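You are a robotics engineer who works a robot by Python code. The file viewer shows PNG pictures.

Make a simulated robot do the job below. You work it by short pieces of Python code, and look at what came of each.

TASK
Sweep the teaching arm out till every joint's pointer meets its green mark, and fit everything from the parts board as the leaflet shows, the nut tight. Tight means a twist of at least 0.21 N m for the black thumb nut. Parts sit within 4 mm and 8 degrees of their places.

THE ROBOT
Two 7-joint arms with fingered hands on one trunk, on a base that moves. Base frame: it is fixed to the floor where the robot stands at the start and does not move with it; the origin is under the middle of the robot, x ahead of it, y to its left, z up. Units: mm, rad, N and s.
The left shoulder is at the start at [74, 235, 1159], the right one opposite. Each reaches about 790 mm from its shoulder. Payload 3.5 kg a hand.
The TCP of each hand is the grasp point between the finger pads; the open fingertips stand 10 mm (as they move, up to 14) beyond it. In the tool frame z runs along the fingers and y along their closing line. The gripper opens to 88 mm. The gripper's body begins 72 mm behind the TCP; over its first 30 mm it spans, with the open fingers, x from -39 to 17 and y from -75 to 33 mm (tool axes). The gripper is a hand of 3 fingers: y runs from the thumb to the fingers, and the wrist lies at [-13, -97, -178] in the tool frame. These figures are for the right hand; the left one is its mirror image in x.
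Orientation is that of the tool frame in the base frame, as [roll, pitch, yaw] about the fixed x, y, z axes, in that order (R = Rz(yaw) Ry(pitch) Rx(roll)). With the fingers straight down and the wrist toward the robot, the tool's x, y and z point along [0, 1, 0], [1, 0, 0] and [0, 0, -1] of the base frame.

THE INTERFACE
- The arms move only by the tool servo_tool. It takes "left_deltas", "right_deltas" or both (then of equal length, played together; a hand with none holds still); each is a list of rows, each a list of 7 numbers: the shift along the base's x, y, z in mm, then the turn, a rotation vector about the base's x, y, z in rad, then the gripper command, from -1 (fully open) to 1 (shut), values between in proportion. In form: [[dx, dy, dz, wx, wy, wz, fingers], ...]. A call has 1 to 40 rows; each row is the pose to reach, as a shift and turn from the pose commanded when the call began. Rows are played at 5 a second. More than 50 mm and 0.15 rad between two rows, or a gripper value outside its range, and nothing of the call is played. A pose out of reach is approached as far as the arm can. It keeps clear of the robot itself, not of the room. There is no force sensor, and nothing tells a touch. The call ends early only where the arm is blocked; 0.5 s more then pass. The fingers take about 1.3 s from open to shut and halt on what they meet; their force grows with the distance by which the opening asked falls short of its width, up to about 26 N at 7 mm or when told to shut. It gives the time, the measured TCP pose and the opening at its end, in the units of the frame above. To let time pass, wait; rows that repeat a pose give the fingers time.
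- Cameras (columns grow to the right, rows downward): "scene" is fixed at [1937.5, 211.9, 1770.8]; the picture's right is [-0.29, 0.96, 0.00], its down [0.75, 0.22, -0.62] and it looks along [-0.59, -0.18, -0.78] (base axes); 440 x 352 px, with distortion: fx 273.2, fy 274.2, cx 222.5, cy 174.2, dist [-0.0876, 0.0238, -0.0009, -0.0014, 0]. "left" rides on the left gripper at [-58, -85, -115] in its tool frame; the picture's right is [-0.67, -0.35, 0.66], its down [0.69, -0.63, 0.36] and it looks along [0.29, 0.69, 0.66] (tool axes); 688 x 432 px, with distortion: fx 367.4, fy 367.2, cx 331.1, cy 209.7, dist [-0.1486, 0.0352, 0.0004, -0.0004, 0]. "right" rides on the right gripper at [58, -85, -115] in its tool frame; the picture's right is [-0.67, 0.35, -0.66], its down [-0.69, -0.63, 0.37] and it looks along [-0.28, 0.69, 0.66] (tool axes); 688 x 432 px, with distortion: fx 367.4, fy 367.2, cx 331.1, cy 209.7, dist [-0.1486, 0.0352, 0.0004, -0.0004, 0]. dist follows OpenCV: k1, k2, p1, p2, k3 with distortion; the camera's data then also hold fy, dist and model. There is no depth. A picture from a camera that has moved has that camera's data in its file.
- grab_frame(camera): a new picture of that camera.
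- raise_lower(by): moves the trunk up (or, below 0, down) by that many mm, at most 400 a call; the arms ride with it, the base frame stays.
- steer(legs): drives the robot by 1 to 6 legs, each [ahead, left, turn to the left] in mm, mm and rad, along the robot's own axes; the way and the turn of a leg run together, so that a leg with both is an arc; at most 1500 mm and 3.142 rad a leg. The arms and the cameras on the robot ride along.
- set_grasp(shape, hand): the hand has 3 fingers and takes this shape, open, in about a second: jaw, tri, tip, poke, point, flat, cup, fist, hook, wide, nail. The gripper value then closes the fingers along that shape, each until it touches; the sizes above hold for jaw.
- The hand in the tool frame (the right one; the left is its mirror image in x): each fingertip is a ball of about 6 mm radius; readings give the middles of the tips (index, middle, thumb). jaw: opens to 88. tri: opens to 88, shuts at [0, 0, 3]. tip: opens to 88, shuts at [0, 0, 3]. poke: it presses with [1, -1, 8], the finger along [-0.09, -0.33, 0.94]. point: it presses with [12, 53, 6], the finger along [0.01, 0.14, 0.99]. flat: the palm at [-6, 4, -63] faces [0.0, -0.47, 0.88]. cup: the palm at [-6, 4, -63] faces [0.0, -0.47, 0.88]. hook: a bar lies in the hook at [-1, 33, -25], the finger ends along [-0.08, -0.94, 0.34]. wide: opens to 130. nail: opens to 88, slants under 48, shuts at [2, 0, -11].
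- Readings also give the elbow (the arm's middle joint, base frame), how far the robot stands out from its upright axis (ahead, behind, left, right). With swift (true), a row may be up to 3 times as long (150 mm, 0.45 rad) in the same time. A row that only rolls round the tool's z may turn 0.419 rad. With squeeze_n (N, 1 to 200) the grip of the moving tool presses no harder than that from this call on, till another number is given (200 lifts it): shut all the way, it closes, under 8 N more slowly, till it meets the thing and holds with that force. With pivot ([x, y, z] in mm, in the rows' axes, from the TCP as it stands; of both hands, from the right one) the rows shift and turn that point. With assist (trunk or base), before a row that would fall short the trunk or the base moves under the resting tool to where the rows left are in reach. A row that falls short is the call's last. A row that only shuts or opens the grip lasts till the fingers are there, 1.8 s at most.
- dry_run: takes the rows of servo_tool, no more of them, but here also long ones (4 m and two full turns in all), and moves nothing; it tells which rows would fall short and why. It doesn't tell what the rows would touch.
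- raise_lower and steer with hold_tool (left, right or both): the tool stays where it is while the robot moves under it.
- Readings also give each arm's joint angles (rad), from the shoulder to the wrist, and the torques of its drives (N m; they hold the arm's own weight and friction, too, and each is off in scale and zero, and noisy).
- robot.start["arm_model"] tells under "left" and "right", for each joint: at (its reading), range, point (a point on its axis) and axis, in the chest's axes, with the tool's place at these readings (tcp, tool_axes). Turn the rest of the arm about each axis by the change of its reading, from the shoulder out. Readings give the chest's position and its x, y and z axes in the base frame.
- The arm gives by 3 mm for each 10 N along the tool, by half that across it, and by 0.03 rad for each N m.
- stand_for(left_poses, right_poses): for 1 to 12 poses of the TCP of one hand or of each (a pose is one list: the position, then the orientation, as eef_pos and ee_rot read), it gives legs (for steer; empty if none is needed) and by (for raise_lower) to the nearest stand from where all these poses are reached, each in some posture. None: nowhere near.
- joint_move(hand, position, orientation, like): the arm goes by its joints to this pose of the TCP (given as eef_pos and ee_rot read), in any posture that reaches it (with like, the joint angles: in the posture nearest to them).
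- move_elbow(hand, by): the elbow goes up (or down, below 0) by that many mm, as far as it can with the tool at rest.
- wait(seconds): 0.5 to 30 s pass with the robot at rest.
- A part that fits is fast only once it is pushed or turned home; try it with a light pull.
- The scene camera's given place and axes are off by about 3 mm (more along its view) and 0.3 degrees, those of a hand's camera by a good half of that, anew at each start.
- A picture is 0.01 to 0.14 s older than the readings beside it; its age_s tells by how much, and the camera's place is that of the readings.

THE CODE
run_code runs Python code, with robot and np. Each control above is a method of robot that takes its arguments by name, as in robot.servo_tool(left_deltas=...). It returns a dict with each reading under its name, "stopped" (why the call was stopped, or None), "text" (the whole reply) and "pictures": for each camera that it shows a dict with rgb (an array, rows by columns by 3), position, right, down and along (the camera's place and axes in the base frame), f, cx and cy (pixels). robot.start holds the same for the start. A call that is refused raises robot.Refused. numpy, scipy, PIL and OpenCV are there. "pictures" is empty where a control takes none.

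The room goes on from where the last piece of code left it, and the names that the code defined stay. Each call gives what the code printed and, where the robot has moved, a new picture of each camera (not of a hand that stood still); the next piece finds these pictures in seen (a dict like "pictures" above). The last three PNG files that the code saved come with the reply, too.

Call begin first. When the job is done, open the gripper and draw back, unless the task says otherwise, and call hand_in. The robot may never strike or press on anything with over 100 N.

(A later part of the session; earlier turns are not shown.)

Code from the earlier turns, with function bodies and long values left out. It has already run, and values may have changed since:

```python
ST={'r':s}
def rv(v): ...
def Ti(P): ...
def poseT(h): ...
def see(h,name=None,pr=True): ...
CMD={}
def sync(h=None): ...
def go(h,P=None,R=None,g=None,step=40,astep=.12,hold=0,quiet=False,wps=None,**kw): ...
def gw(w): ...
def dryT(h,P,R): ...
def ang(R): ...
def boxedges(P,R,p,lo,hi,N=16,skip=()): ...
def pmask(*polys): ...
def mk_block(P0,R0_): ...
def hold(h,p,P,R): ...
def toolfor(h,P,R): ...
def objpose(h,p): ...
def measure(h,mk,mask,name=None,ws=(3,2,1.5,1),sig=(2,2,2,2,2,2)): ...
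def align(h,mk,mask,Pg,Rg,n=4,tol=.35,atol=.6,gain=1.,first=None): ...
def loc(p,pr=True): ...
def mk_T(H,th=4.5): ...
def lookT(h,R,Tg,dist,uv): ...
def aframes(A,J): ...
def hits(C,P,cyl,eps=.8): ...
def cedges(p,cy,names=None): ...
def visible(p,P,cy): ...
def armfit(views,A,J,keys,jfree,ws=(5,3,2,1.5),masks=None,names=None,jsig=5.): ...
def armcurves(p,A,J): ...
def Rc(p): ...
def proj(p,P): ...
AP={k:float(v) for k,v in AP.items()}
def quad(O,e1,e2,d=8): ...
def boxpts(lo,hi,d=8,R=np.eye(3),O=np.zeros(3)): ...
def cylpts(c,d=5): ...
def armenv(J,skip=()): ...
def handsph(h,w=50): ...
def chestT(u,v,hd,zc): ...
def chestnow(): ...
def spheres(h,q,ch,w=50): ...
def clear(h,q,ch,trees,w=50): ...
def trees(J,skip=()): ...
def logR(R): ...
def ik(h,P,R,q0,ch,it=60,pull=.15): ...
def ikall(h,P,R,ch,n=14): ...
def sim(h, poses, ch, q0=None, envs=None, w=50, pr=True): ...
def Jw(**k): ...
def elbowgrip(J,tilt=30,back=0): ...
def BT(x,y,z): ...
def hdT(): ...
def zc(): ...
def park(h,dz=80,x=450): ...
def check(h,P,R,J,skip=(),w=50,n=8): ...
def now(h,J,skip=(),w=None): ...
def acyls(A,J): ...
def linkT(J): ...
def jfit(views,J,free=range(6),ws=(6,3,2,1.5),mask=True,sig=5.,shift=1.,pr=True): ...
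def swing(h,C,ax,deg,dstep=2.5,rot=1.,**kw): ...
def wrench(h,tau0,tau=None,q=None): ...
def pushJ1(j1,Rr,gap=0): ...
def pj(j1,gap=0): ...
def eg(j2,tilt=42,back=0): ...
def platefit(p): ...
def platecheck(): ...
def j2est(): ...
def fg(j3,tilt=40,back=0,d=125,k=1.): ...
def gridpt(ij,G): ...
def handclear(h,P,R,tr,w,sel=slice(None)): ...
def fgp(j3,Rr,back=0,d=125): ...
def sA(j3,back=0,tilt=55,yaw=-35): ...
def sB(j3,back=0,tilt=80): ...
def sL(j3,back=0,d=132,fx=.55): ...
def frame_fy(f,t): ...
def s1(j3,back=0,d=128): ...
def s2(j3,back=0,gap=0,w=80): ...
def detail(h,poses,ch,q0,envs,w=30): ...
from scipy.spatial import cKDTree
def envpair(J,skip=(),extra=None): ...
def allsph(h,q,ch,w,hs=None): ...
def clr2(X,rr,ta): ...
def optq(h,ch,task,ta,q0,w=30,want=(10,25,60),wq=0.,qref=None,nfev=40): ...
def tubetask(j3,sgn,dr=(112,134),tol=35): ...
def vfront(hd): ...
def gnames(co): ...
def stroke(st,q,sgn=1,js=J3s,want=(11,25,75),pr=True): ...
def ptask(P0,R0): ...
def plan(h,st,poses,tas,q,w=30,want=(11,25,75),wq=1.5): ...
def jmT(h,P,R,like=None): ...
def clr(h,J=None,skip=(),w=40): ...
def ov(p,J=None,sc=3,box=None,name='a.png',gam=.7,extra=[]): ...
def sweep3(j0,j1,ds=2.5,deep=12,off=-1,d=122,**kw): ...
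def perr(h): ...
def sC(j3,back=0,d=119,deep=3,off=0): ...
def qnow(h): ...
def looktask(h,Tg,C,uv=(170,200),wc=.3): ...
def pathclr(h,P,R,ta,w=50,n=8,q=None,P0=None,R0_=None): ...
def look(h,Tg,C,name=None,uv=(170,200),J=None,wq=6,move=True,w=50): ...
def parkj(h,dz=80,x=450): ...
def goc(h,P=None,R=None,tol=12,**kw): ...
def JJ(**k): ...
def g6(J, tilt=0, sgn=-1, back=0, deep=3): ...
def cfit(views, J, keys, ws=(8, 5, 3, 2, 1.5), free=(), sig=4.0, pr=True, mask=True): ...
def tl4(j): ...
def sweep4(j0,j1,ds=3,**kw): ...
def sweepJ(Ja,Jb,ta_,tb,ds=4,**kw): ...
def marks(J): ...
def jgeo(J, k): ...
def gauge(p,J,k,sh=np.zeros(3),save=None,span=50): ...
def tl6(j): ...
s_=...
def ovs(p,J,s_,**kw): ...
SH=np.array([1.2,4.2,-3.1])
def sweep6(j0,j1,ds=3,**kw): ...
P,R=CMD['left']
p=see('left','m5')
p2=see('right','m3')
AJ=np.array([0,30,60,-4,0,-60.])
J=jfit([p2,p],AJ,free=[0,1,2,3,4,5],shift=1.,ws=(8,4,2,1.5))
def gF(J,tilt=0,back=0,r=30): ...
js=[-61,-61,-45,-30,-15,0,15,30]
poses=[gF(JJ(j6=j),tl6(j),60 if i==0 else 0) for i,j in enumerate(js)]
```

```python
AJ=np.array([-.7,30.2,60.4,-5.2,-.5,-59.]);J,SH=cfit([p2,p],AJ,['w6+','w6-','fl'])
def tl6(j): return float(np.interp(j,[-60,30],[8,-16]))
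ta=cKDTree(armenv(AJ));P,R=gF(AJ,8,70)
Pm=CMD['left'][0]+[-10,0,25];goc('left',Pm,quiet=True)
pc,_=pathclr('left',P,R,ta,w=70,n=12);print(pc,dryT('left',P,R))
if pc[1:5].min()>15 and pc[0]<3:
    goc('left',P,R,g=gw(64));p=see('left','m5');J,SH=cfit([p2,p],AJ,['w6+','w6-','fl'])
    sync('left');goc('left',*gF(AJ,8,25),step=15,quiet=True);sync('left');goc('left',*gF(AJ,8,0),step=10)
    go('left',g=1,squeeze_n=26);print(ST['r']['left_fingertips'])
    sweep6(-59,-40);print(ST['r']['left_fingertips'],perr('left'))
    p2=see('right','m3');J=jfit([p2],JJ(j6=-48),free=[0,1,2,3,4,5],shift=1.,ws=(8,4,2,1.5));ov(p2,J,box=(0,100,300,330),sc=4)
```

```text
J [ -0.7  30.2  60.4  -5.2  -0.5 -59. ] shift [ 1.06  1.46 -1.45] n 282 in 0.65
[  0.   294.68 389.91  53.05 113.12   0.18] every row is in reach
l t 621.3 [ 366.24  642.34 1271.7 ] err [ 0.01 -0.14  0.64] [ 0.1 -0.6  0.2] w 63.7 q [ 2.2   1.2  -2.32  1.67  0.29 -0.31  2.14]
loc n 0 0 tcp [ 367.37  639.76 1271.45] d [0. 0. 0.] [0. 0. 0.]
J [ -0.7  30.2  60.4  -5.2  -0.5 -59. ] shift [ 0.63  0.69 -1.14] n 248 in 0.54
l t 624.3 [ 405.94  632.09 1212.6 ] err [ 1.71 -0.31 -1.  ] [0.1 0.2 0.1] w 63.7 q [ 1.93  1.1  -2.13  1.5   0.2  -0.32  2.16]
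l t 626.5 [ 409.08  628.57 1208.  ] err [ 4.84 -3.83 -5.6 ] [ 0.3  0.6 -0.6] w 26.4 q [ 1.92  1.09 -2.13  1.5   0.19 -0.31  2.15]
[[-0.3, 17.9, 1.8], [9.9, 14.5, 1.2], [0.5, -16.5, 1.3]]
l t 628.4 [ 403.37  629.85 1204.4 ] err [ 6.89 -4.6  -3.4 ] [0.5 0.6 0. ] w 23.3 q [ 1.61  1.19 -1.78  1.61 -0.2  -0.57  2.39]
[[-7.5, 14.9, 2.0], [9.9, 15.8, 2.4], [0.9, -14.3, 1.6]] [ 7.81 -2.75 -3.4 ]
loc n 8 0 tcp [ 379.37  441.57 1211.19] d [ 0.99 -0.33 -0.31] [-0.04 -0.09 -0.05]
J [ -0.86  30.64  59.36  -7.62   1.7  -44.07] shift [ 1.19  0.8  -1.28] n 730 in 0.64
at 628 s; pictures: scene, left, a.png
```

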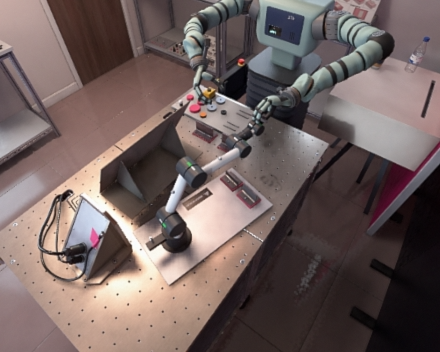

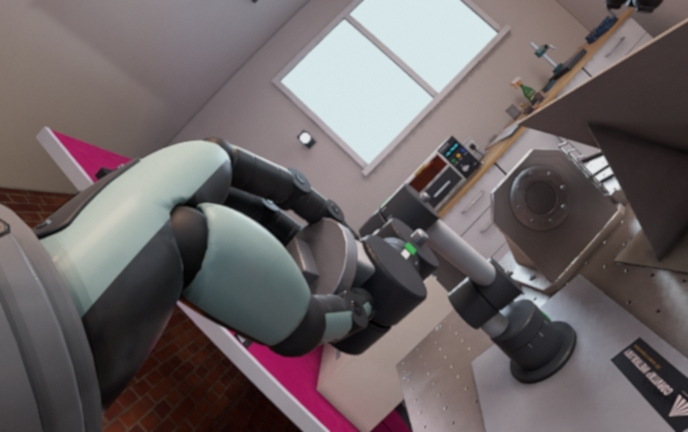

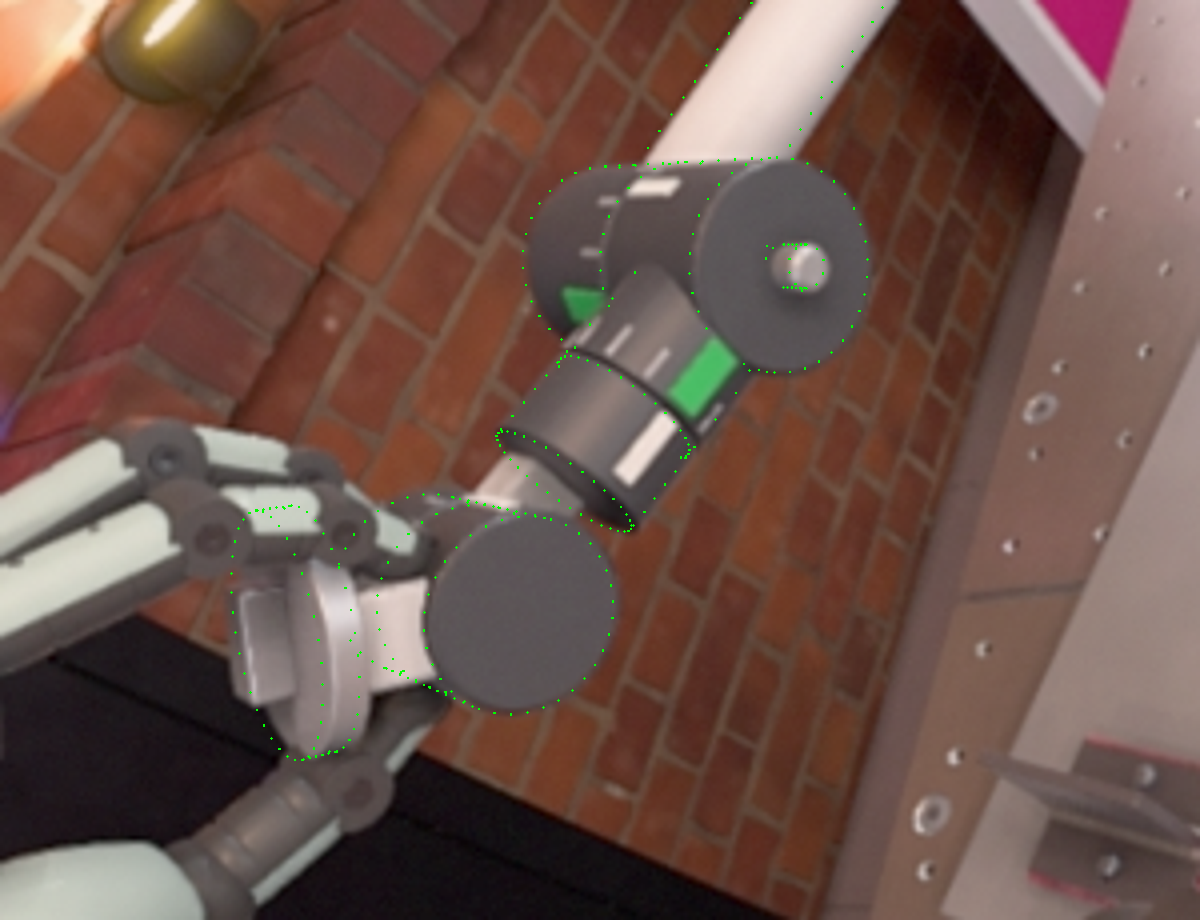

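```python
go('left',g=gw(37));print(ST['r']['left_fingertips'],perr('left'))
sweep6(-40,-15);print(ST['r']['left_fingertips'],perr('left'),Ti(ST['r']['left_elbow']))
p2=see('right','m3');J=jfit([p2],JJ(j6=-25,j1=-.5),free=[0,1,2,3,4,5],shift=1.,ws=(10,6,4,2,1.5));ov(p2,J,box=(0,100,300,330),sc=4)
```

```text
l t 630.1 [ 399.27  633.66 1209.4 ] err [ 2.8  -0.79  1.6 ] [ 0.3  0.4 -0.1] w 40.1 q [ 1.61  1.2  -1.77  1.62 -0.2  -0.57  2.39]
[[-3.1, 27.2, 4.9], [9.1, 26.2, 3.4], [-0.8, -25.0, 1.7]] [ 2.9  -0.07  1.6 ]
l t 632.4 [ 390.86  636.17 1195.  ] err [ 1.04 -0.09 -1.8 ] [-0.1  0.1 -0.2] w 39.0 q [ 1.26  1.16 -1.5   1.61 -0.68 -0.88  2.74]
[[-4.8, 26.4, 3.0], [9.0, 24.3, 3.3], [-0.6, -26.2, 3.6]] [ 1.03  0.17 -1.8 ] [ -29.    845.38 1288.7 ]
loc n 8 0 tcp [ 377.58  443.69 1211.71] d [-0.14 -0.72 -0.77] [-0.07  0.02 -0.06]
J [ -0.65  30.67  59.23  -0.15  -2.53 -36.08] shift [ 0.73  0.64 -1.5 ] n 735 in 0.64
at 632 s; pictures: scene, left, a.png
```

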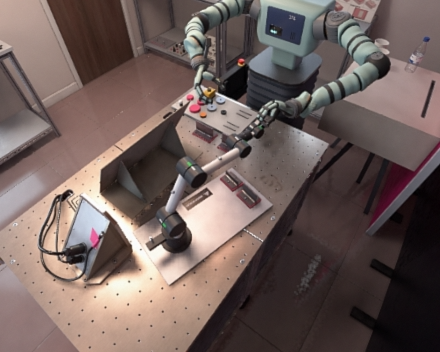

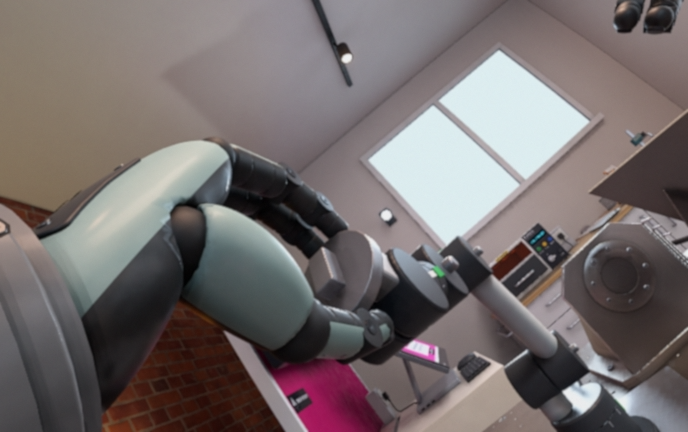

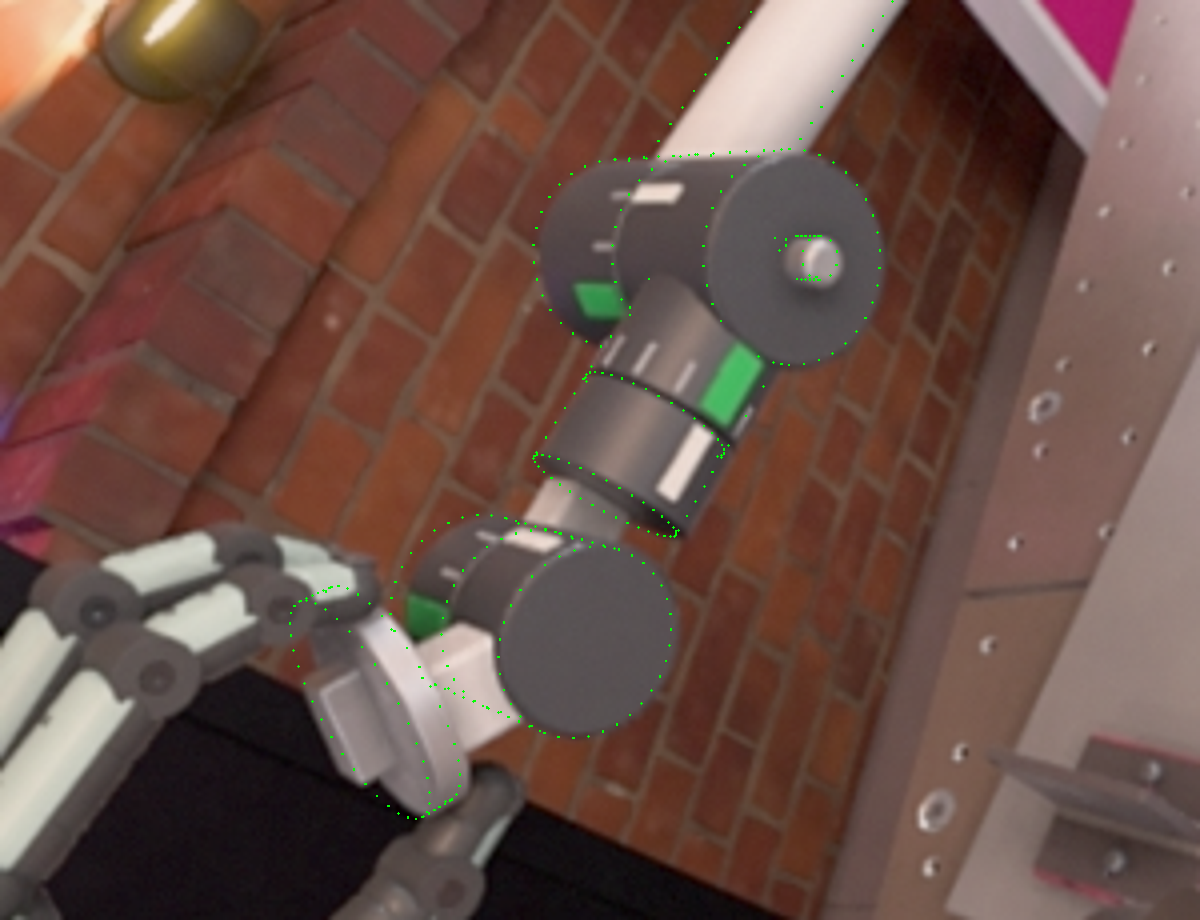

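```python
AJ[3]=0
def tl6(j): return float(np.interp(j,[-30,0,30],[8,-2,-14]))
def sweep6(j0,j1,ds=3,r=28,**kw):
    n=int(np.ceil(abs(j1-j0)/ds));return go('left',wps=[(*gF(JJ(j6=j),tl6(j),r=r),None) for j in np.linspace(j0,j1,n+1)[1:]],**kw)
print(CMD['left'][0],gF(JJ(j6=-28),tl6(-28),r=28)[0],CMD['left'][1][:,2],gF(JJ(j6=-28),tl6(-28),r=28)[1][:,2])
sweep6(-31,2);print(ST['r']['left_fingertips'],perr('left'),Ti(ST['r']['left_elbow']))
p2=see('right','m3')
for j4,j6 in[(0,-5),(6,-25)]: J=jfit([p2],JJ(j4=j4,j6=j6),free=[0,1,2,3,4,5],shift=1.,ws=(10,6,4,2,1.5))
ov(p2,J,box=(0,120,300,350),sc=4)
```

```text
[ 389.82  636.26 1196.8 ] [ 392.83  635.44 1191.56] [ 0.89 -0.23 -0.4 ] [ 0.91 -0.23 -0.34]
l t 636.5 [ 391.64  635.5  1177.5 ] err [ 1.8  -0.83  0.1 ] [ 0.2 -0.  -0. ] w 37.4 q [ 0.56  0.23  0.12  1.27 -0.45  0.55  0.46]
[[-4.6, 24.0, 3.0], [9.3, 24.7, 3.2], [-0.3, -25.6, 1.9]] [ 1.95 -0.36  0.1 ] [ -66.73  686.18 1043.3 ]
loc n 8 0 tcp [ 377.98  442.97 1212.11] d [-0.81 -0.52 -0.31] [-0.06  0.07 -0.06]
J [ -0.45  30.6   59.21   3.38   2.82 -11.49] shift [-0.11  0.14 -1.33] n 680 in 0.64
J [ -0.8   30.5   59.45  10.57  -0.14 -36.7 ] shift [ 1.39  0.8  -2.55] n 738 in 0.65
at 637 s; pictures: scene, left, a.png
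```

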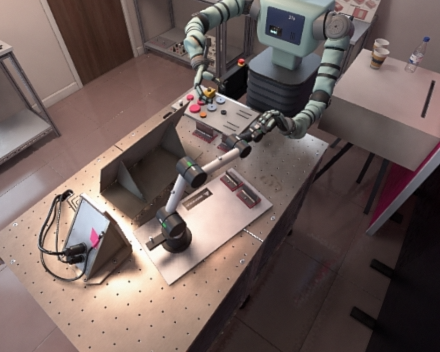

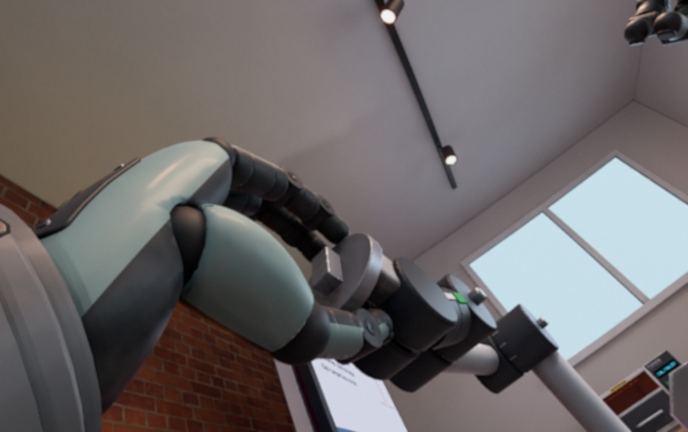

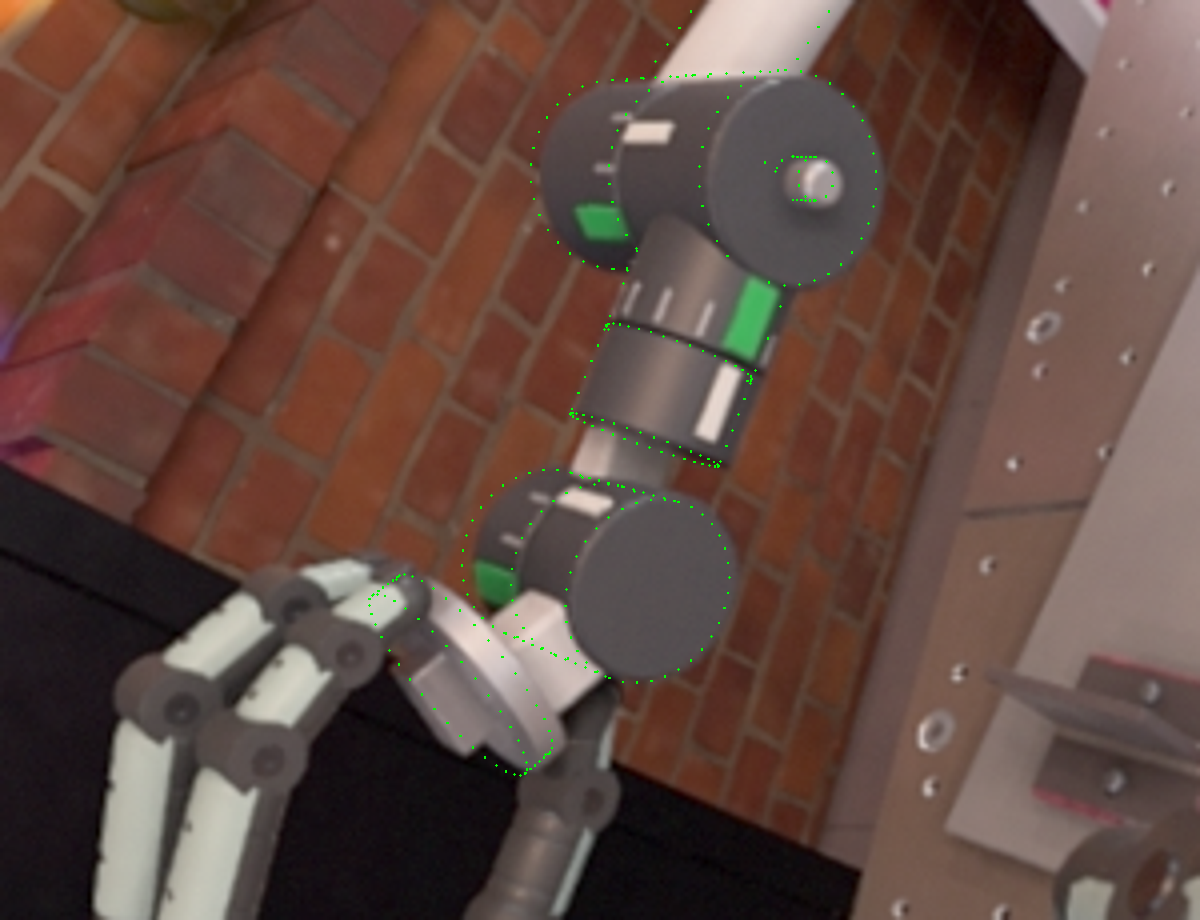

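```python
AJ=np.array([-.6,30.3,59.8,10.3,-.1,-36.]);J,SH=cfit([p2],AJ,['w6+','w6-','fl','r5b'],sig=1.5)
def gG(J,lag=17,deep=5,back=0):
    F=aframes(AP,J);z=-F['R6'][:,2];y=F['R6'][:,0];R=rv(F['R1'][:,1]*np.radians(lag))@np.stack([np.cross(y,z),y,z],1)
    return F['W6']+F['R6'][:,2]*33+SH+R[:,2]*(deep-back),R
P,R=gG(AJ);print(R[:,2],aframes(AP,AJ)['R6'][:,2],CMD['left'][1][:,2])
go('left',g=gw(62));sync('left');P0,R0=CMD['left'];goc('left',P0-R0[:,2]*35,step=15)
P,R=gG(AJ,back=35);print(pathclr('left',P,R,cKDTree(armenv(AJ)),w=62)[0]);goc('left',P,R)
p=see('left','m5');p2=see('right','m3');J,SH=cfit([p2,p],AJ,['w6+','w6-','fl'],free=[5]);ovs(p,J,SH,box=(250,150,560,430),sc=3,gam=.5)
```

```text
J [ -0.6  30.3  59.8  10.3  -0.1 -36. ] shift [ 1.4   2.11 -2.3 ] n 193 in 0.61
[ 0.71 -0.18 -0.68] [-0.87  0.22  0.43] [ 0.97 -0.25 -0.  ]
l t 637.4 [ 391.63  635.82 1177.2 ] err [ 1.79 -0.51 -0.2 ] [ 0.3  0.1 -0. ] w 62.8 q [ 0.56  0.23  0.12  1.27 -0.45  0.54  0.46]
l t 638.6 [ 358.2   644.99 1175.9 ] err [ 0.46  0.45 -1.55] [-0.1  0.   0.2] w 62.1 q [ 0.45  0.25  0.1   1.45 -0.43  0.47  0.52]
[  0.   159.33 103.7   15.23  70.71   0.73]
l t 640.4 [ 368.26  642.66 1197.4 ] err [-0.2   0.04 -0.88] [-0.2  0.1  0.2] w 62.5 q [ 0.78  1.03 -0.56  1.74  0.49 -0.63  1.06]
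loc n 0 0 tcp [ 368.61  642.85 1198.34] d [0. 0. 0.] [0. 0. 0.]
loc n 8 0 tcp [ 377.67  443.79 1211.5 ] d [-0.08 -0.62 -0.32] [-0.06  0.01 -0.06]
J [ -0.6  30.3  59.8  10.3  -0.1 -35.6] shift [ 1.65  4.09 -3.99] n 265 in 0.66
at 640 s; pictures: scene, left, a.png
```

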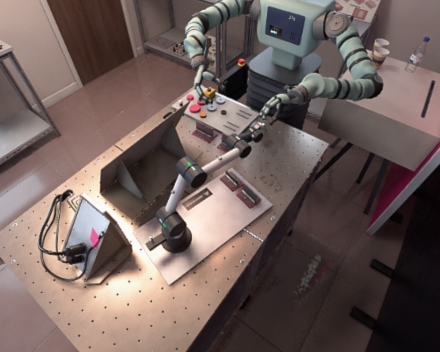

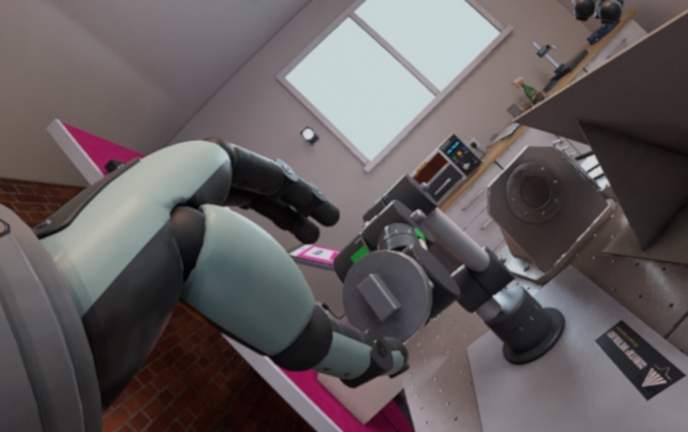

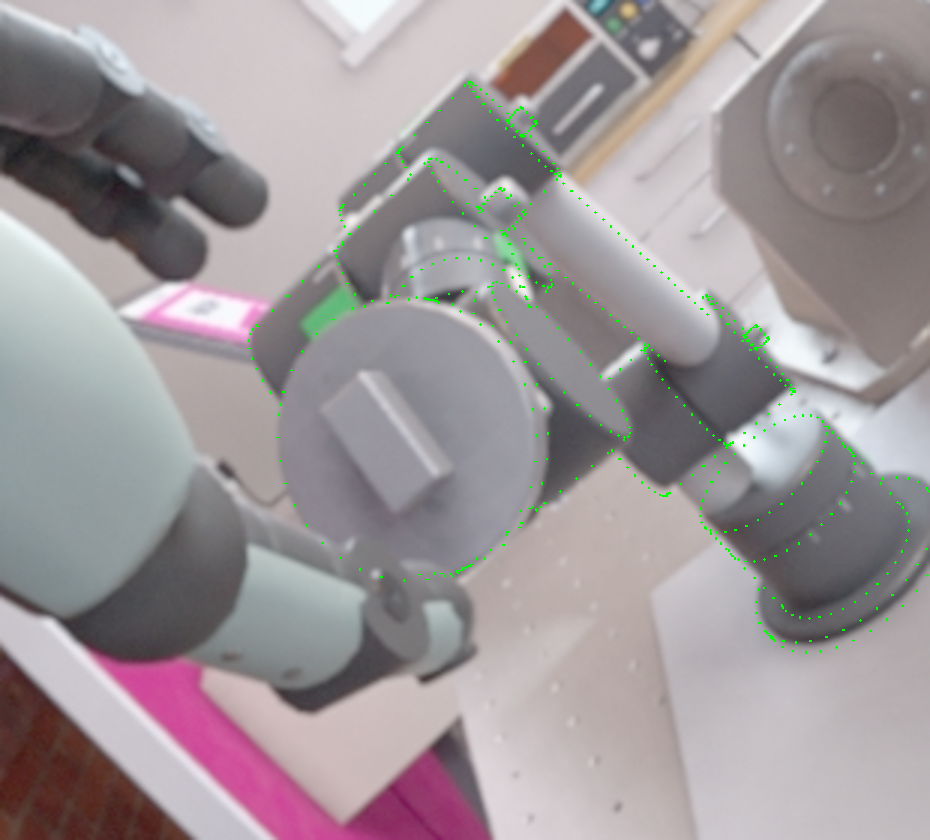

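```python
sync('left');goc('left',*gG(AJ,deep=6),step=12)
go('left',g=gw(32),squeeze_n=26);print(ST['r']['left_fingertips'],perr('left'))
p2=see('right','m3');J=jfit([p2],JJ(j6=-33),free=[0,1,2,3,4,5],shift=1.,ws=(10,6,4,2,1.5));ov(p2,J,box=(0,120,300,350),sc=3,name='b.png')
def sweepG(Ja,Jb,la,lb,ds=3,deep=6,**kw):
    n=int(np.ceil(max(np.abs(np.array(Jb)-Ja).max(),abs(lb-la))/ds));return go('left',wps=[(*gG(Ja+(Jb-Ja)*t,la+(lb-la)*t,deep),None) for t in np.linspace(0,1,n+1)[1:]],**kw)
sweepG(JJ(),JJ(j4=0,j6=-8),17,14);print(ST['r']['left_fingertips'],perr('left'))
p2=see('right','m3')
for j4,j6 in[(0,-10),(5,-30)]: J=jfit([p2],JJ(j4=j4,j6=j6),free=[0,1,2,3,4,5],shift=1.,ws=(10,6,4,2,1.5))
ov(p2,J,box=(0,120,300,350),sc=4)
```

```text
l t 641.6 [ 393.8   638.02 1172.6 ] err [-0.6  -0.08  0.37] [-0.2 -0.  -0.1] w 62.5 q [ 0.81  0.94 -0.59  1.59  0.43 -0.54  1.01]
l t 643.1 [ 393.66  639.25 1173.4 ] err [-0.74  1.15  1.17] [-0.3  0.1  0.1] w 30.3 q [ 0.81  0.94 -0.59  1.6   0.43 -0.54  1.01]
[[-4.8, 20.2, 3.2], [8.8, 15.6, 0.4], [0.3, -22.9, 2.1]] [-1.    0.93  1.17]
loc n 8 0 tcp [ 377.19  444.08 1212.36] d [-0.6  -0.47 -1.38] [-0.06  0.07 -0.04]
J [ -0.76  30.55  59.48   9.75  -0.59 -37.04] shift [ 1.26  0.64 -1.83] n 747 in 0.65
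l t 645.6 [ 394.46  638.26 1179.3 ] err [ 3.19 -0.66 -0.92] [ 0.1  0.1 -0.2] w 34.1 q [ 0.57  0.6  -0.22  1.54 -0.12 -0.15  0.88]
[[-5.5, 23.1, 3.6], [8.6, 21.5, 3.6], [-0.2, -26.3, 3.0]] [ 3.25  0.15 -0.92]
loc n 8 0 tcp [ 378.55  443.43 1211.69] d [-0.14 -1.19 -0.82] [-0.11  0.02 -0.06]
J [ -0.25  30.85  58.97   1.63   2.88 -13.96] shift [-1.02  0.48  0.08] n 672 in 0.64
J [ -0.62  30.69  59.32   7.75  -2.76 -35.03] shift [ 0.82  1.34 -1.37] n 742 in 0.63
at 646 s; pictures: scene, left, b.png, a.png
```

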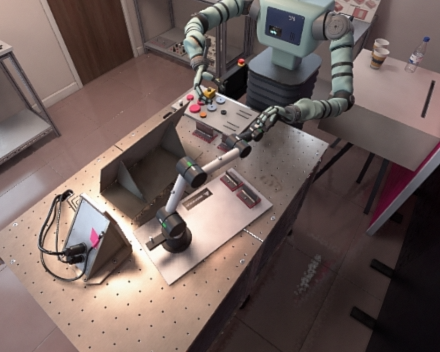

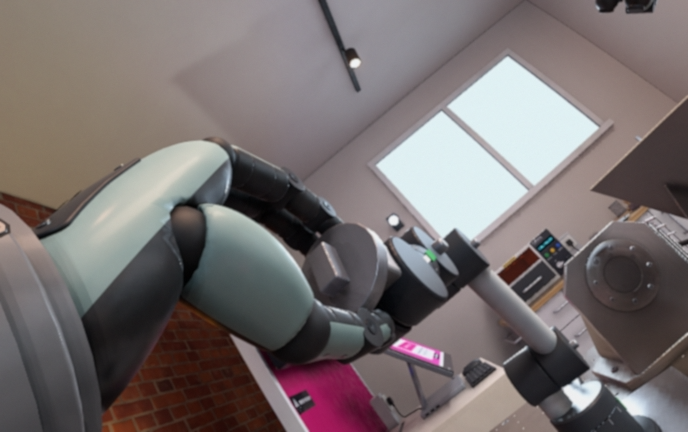

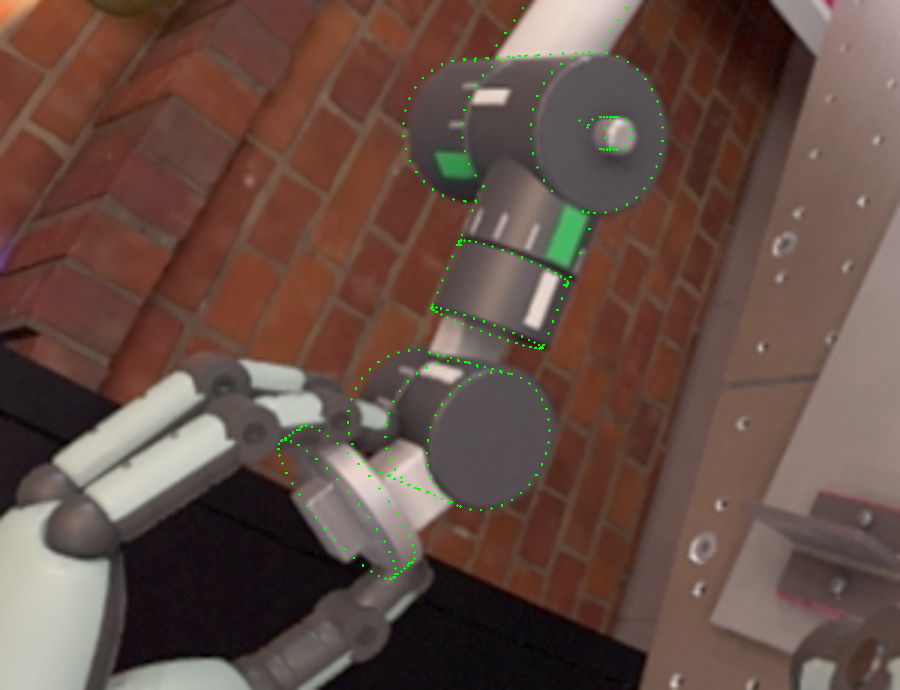

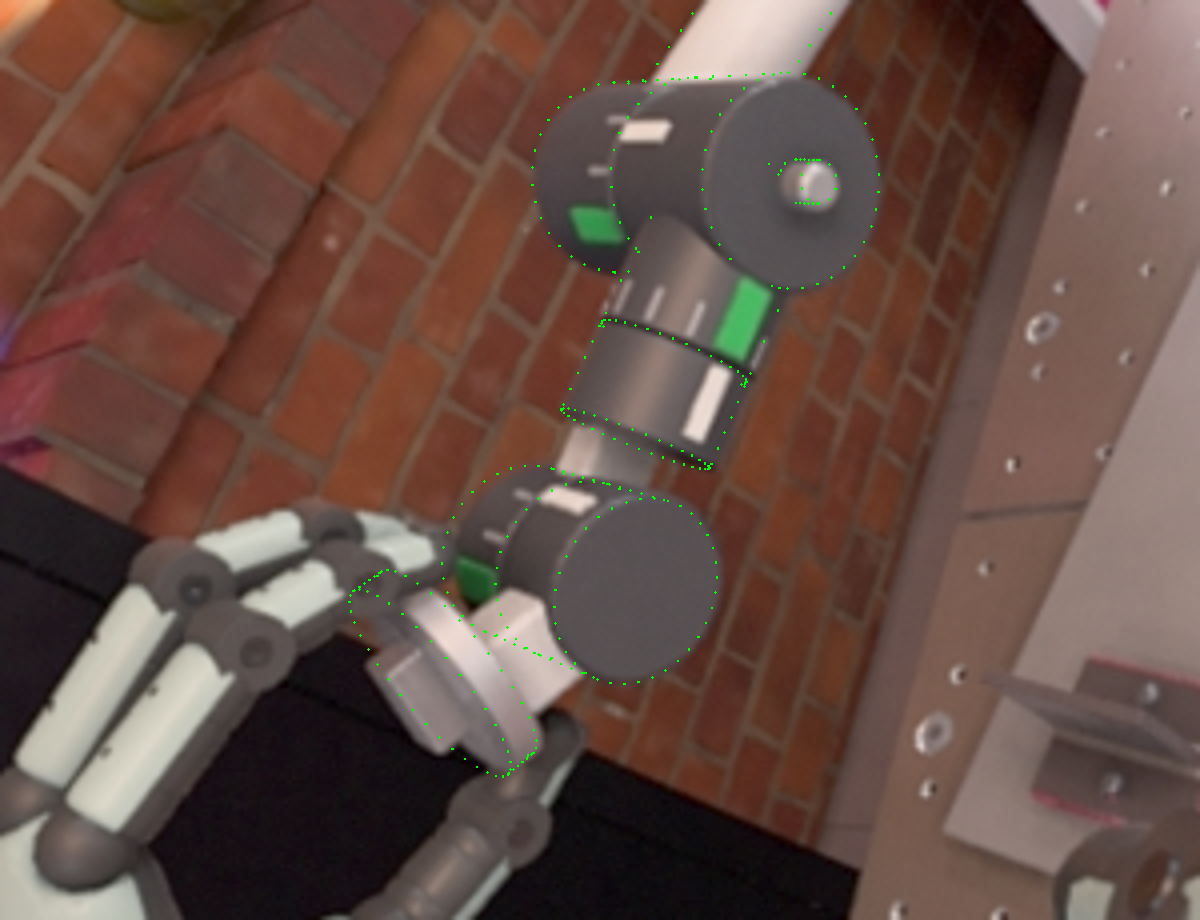

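```python
AJ=np.array([-.6,30.4,59.6,7.8,-.5,-35.5]);J,SH=cfit([p2],AJ,['w6+','w6-','fl','r5b'],sig=1.5);SH=SH+[0,1.5,-1]
go('left',g=gw(52));sync('left')
goc('left',*gG(AJ,4,deep=10),step=8,astep=.06)
go('left',g=1,squeeze_n=26);print(ST['r']['left_fingertips'],perr('left'))
p2=see('right','m3');J=jfit([p2],JJ(j6=-34),free=[0,1,2,3,4,5],shift=1.,ws=(10,6,4,2,1.5));ov(p2,J,box=(0,120,300,350),sc=4)
```

```text
J [ -0.6  30.4  59.6   7.8  -0.5 -35.5] shift [ 0.24  1.17 -2.23] n 190 in 0.63
l t 646.9 [ 390.99  638.67 1180.6 ] err [-0.28 -0.24  0.38] [-0.1 -0.3 -0.3] w 52.9 q [ 0.57  0.6  -0.22  1.54 -0.12 -0.14  0.88]
l t 648.0 [ 396.32  637.57 1176.8 ] err [-0.24  1.88 -0.19] [0.1 0.1 0.3] w 52.9 q [ 0.67  0.79 -0.42  1.58  0.09 -0.37  1.02]
l t 649.5 [ 396.56  637.77 1176.7 ] err [ 0.    2.08 -0.29] [0.1 0.1 0.1] w 29.1 q [ 0.67  0.79 -0.42  1.58  0.09 -0.37  1.01]
[[-4.5, 21.2, 3.8], [8.7, 14.5, 4.0], [-0.7, -27.5, 3.3]] [-0.51  2.02 -0.29]
loc n 8 0 tcp [ 378.25  443.94 1211.77] d [-1.05 -0.74 -0.75] [-0.06  0.11 -0.1 ]
J [ -0.61  30.51  59.41   7.71  -2.61 -35.31] shift [ 0.95  1.06 -2.51] n 736 in 0.65
at 649 s; pictures: scene, left, a.png
```

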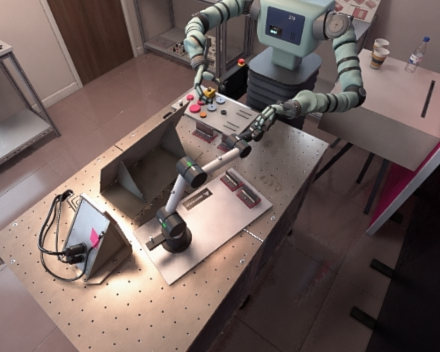

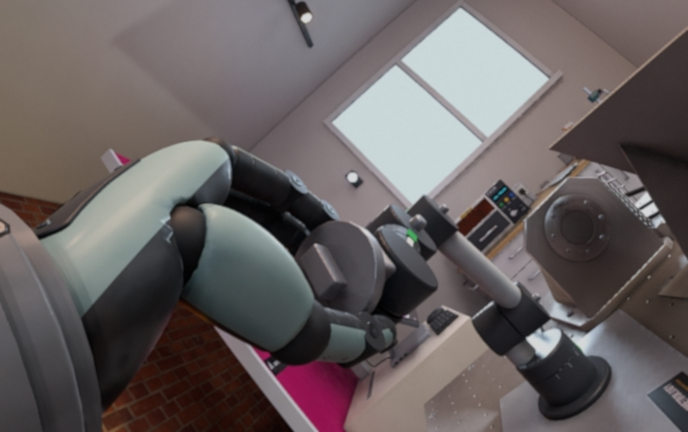

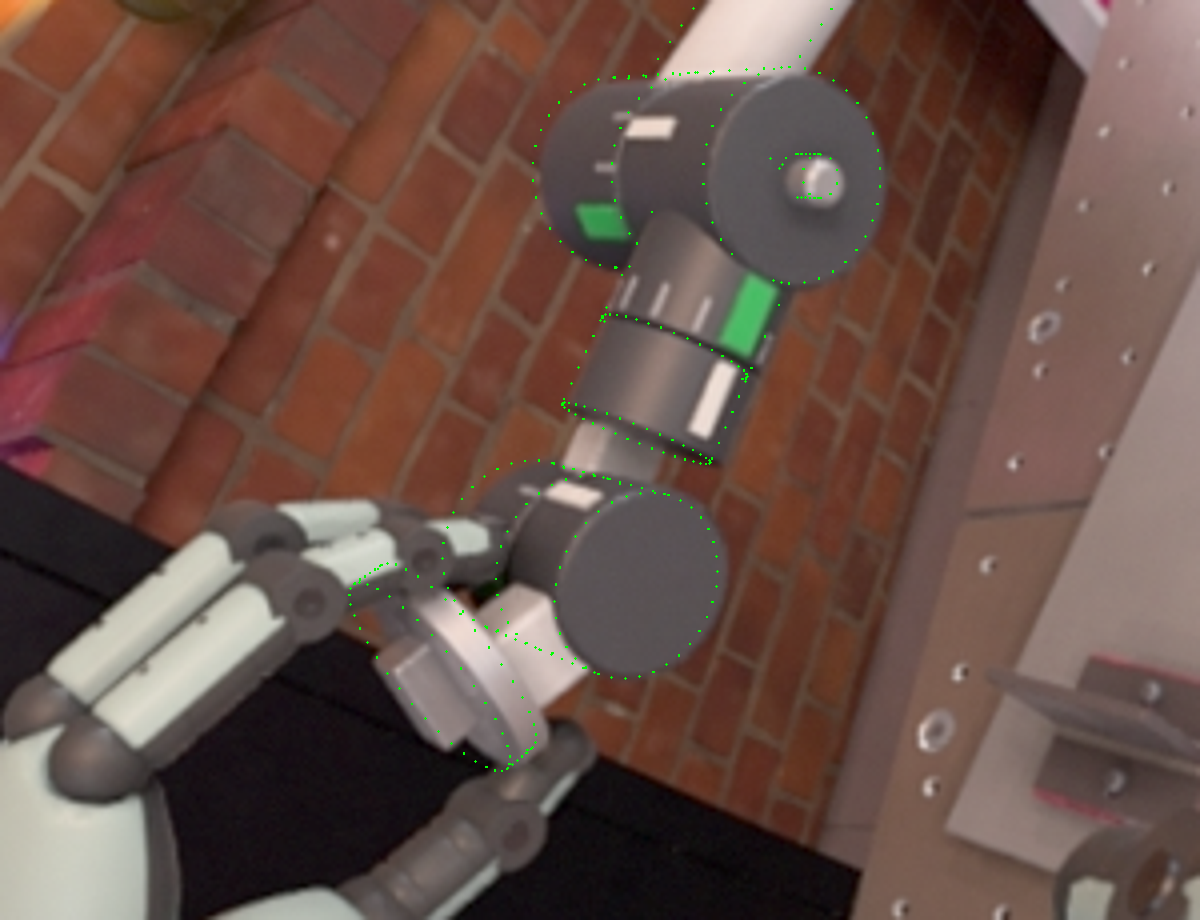

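```python
sweepG(JJ(),JJ(j4=4,j6=-10),4,4,deep=10);print(ST['r']['left_fingertips'],perr('left'))
p2=see('right','m3')
for j4,j6 in[(4,-15),(8,-30)]: J=jfit([p2],JJ(j4=j4,j6=j6),free=[0,1,2,3,4,5],shift=1.,ws=(10,6,4,2,1.5))
ov(p2,J,box=(0,120,300,350),sc=4)
```

```text
l t 651.8 [ 399.58  634.84 1174.  ] err [ 5.78 -1.63 -0.48] [-0.1  0.6  0.5] w 23.4 q [ 0.54  0.34 -0.    1.4  -0.39  0.21  0.68]
[[-6.5, 15.0, 3.3], [7.9, 13.0, 2.2], [-1.7, -18.6, 1.3]] [ 6.   -0.16 -0.48]
loc n 8 0 tcp [ 380.41  443.13 1210.73] d [-0.73 -0.64 -0.25] [-0.08  0.07  0.02]
J [ -0.69  30.66  59.39   5.33   6.77 -16.75] shift [ 1.03  0.79 -2.58] n 686 in 0.64
J [ -0.93  30.6   59.54   8.4   -0.07 -27.64] shift [ 1.77  1.12 -3.26] n 735 in 0.65
at 652 s; pictures: scene, left, a.png
```

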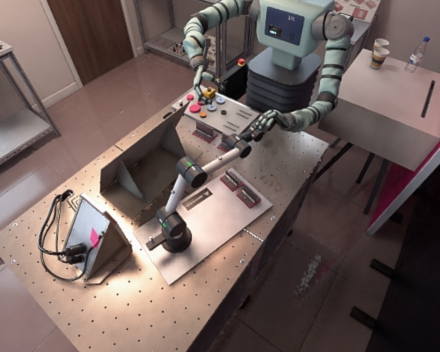

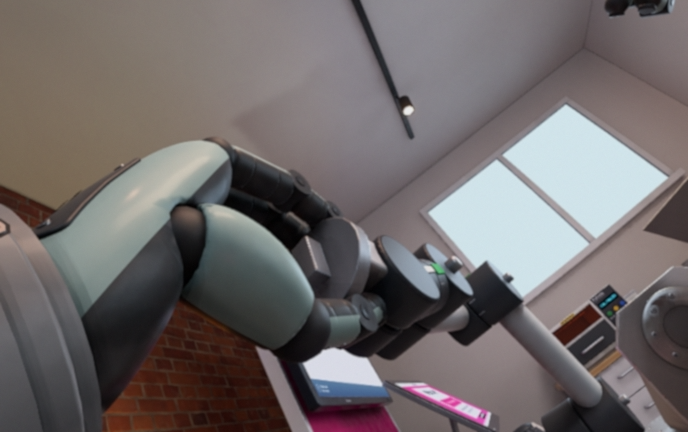

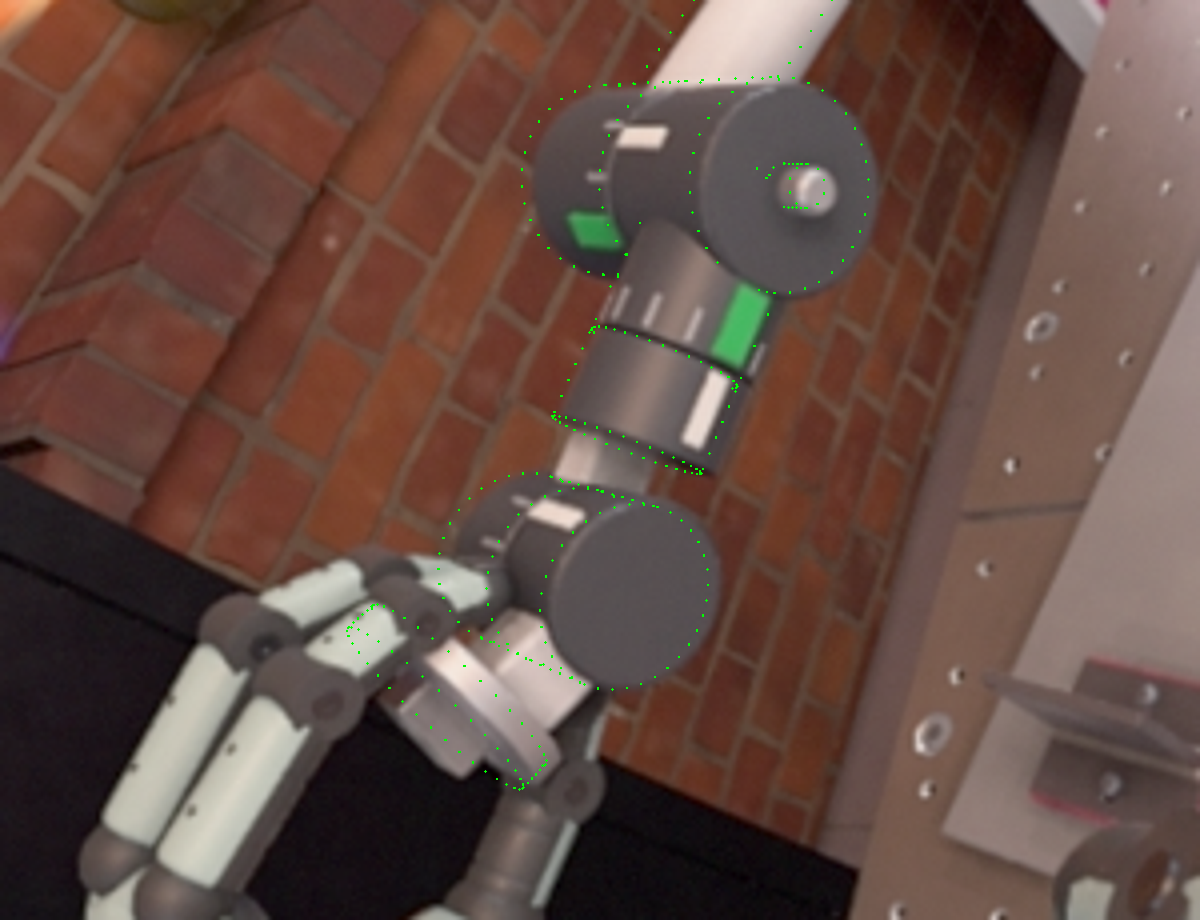

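```python
def gH(J,lag,dv):
    # hand pose rigid with the flange; dv = TCP offset from W6 in (hand z, hand y)
    F=aframes(AP,J);z=-F['R6'][:,2];y=F['R6'][:,0];R=rv(F['R1'][:,1]*np.radians(lag))@np.stack([np.cross(y,z),y,z],1)
    return F['W6']+SH+R@np.array(dv,float),R
AJ=np.array([-.6,30.4,59.6,8.4,-.1,-27.6]);lag=-(4-10-(8.4-27.6))+4
P,R=poseT('left');W6=aframes(AP,AJ)['W6']+SH;dv=R.T@(P-W6);print(lag,dv,gH(AJ,lag,dv)[1][:,2],R[:,2])
dv=dv+[0,0,-1];dv[0]=-1
def sweepH(Ja,Jb,la,lb,dv,ds=3,**kw):
    n=int(np.ceil(max(np.abs(np.array(Jb)-Ja).max(),abs(lb-la))/ds));return go('left',wps=[(*gH(Ja+(Jb-Ja)*t,la+(lb-la)*t,dv),None) for t in np.linspace(0,1,n+1)[1:]],**kw)
sweepH(JJ(),JJ(j4=-10,j6=-9),lag,lag-3,dv);print(ST['r']['left_fingertips'],perr('left'))
p2=see('right','m3')
for j4,j6 in[(-5,-25),(-9,-12)]: J=jfit([p2],JJ(j4=j4,j6=j6),free=[0,1,2,3,4,5],shift=1.,ws=(10,6,4,2,1.5))
ov(p2,J,box=(0,120,300,350),sc=4)
```

```text
-9.200000000000003 [ -0.01   4.64 -18.88] [ 0.95 -0.24 -0.17] [ 0.95 -0.23 -0.18]
l t 653.7 [ 400.84  634.03 1200.7 ] err [ 2.52 -0.28 -0.66] [0.  0.8 0.2] w 22.4 q [ 0.58  0.34  0.01  1.41 -0.38  0.22  0.68]
[[-7.5, 14.3, 2.1], [7.9, 10.1, 2.2], [-1.3, -20.4, 0.8]] [ 2.51  0.35 -0.66]
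loc n 8 0 tcp [ 378.73  444.38 1211.72] d [-0.31 -1.43 -0.96] [-0.1   0.04 -0.06]
J [-0.8  30.54 59.25 -8.38  1.45 -7.87] shift [ 1.33  1.01 -2.37] n 726 in 0.67
J [-0.82 30.53 59.27 -8.39  1.38 -7.81] shift [ 1.37  1.03 -2.4 ] n 728 in 0.66
at 654 s; pictures: scene, left, a.png
```

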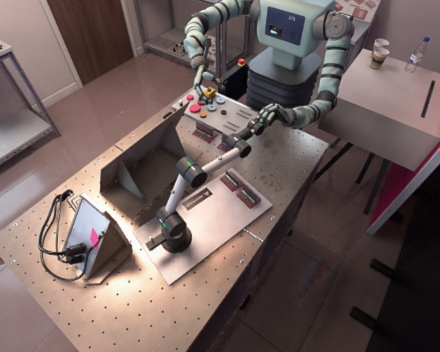

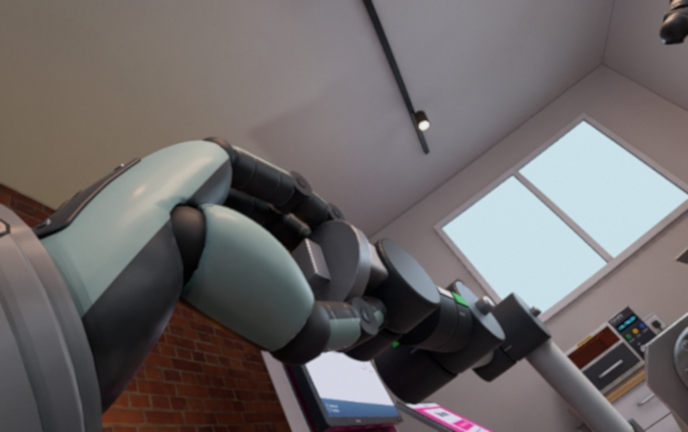

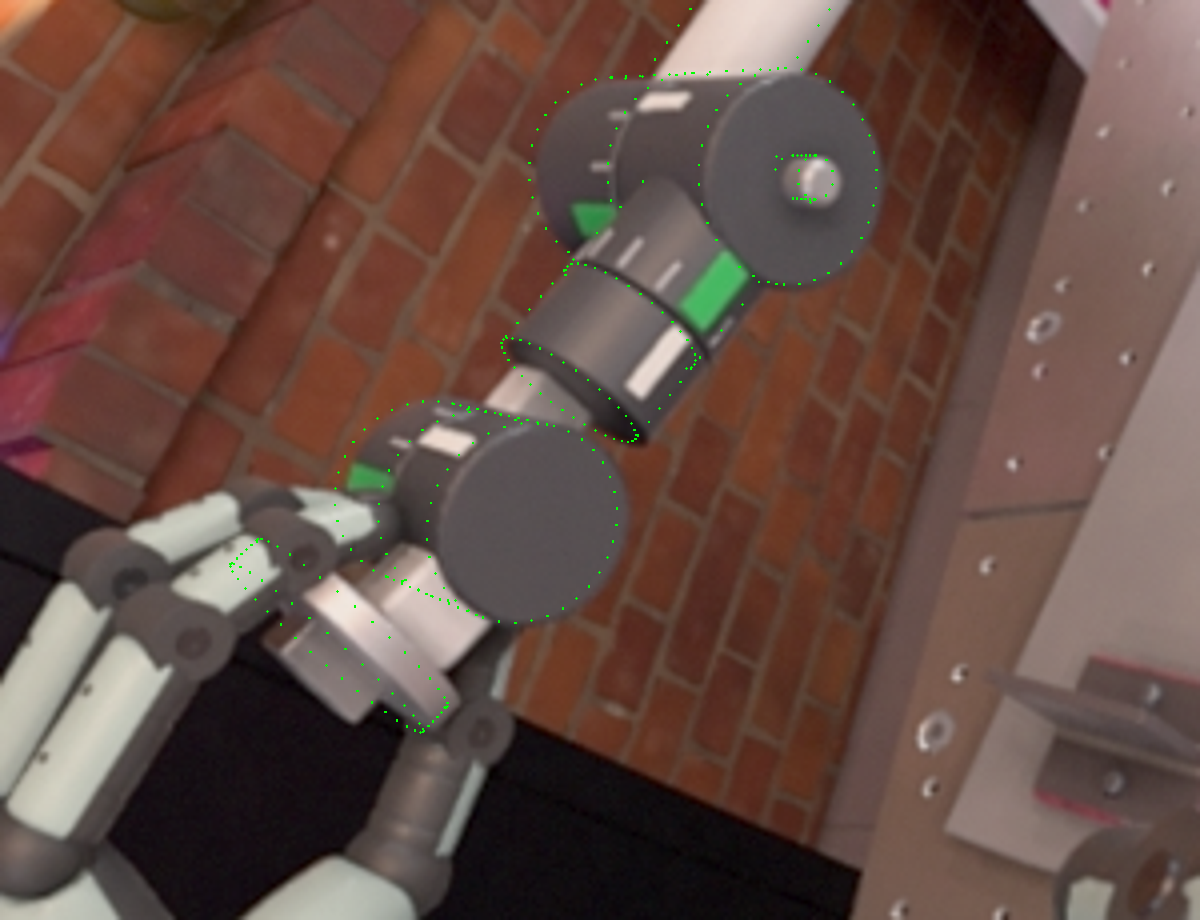

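```python
sweepH(JJ(j4=-10,j6=-9),JJ(j4=-38,j6=22),lag-3,lag-3,dv);print(ST['r']['left_fingertips'],perr('left'))
p2=see('right','m3')
for j4,j6 in[(-30,10),(-37,23)]: J=jfit([p2],JJ(j4=j4,j6=j6),free=[0,1,2,3,4,5],shift=1.,ws=(10,6,4,2,1.5))
ov(p2,J,box=(0,60,300,290),sc=4);gauge(p2,J,6,save='b.png');gauge(p2,J,5)
```

```text
l t 656.2 [ 413.62  628.13 1239.1 ] err [-1.34 -1.97 -0.53] [0.3 0.5 0.4] w 22.4 q [ 0.67  0.33  0.04  1.35 -0.38  0.24  0.65]
[[-6.1, 11.3, 2.0], [8.7, 11.3, 1.7], [-0.3, -20.1, 1.4]] [-0.81 -2.24 -0.53]
loc n 8 0 tcp [ 378.25  442.56 1211.95] d [-0.75 -0.77 -0.12] [-0.06  0.07 -0.06]
J [ -0.51  30.4   59.18 -33.39   8.03  20.58] shift [ 0.42  0.53 -1.26] n 706 in 0.63
J [ -0.52  30.38  59.26 -35.18  -0.33  22.61] shift [ 0.45  0.55 -1.27] n 725 in 0.64
J6 green 2.0 (w 21.5, 101) pointer -6.5 (w 12.5, 100) -> off -8.5 about axis view ang 28
J5 green -4.7 (w 26.0, 101) pointer -5.5 (w 15.5, 143) -> off -0.8 about axis view ang 12
at 656 s; pictures: scene, left, a.png, b.png
```

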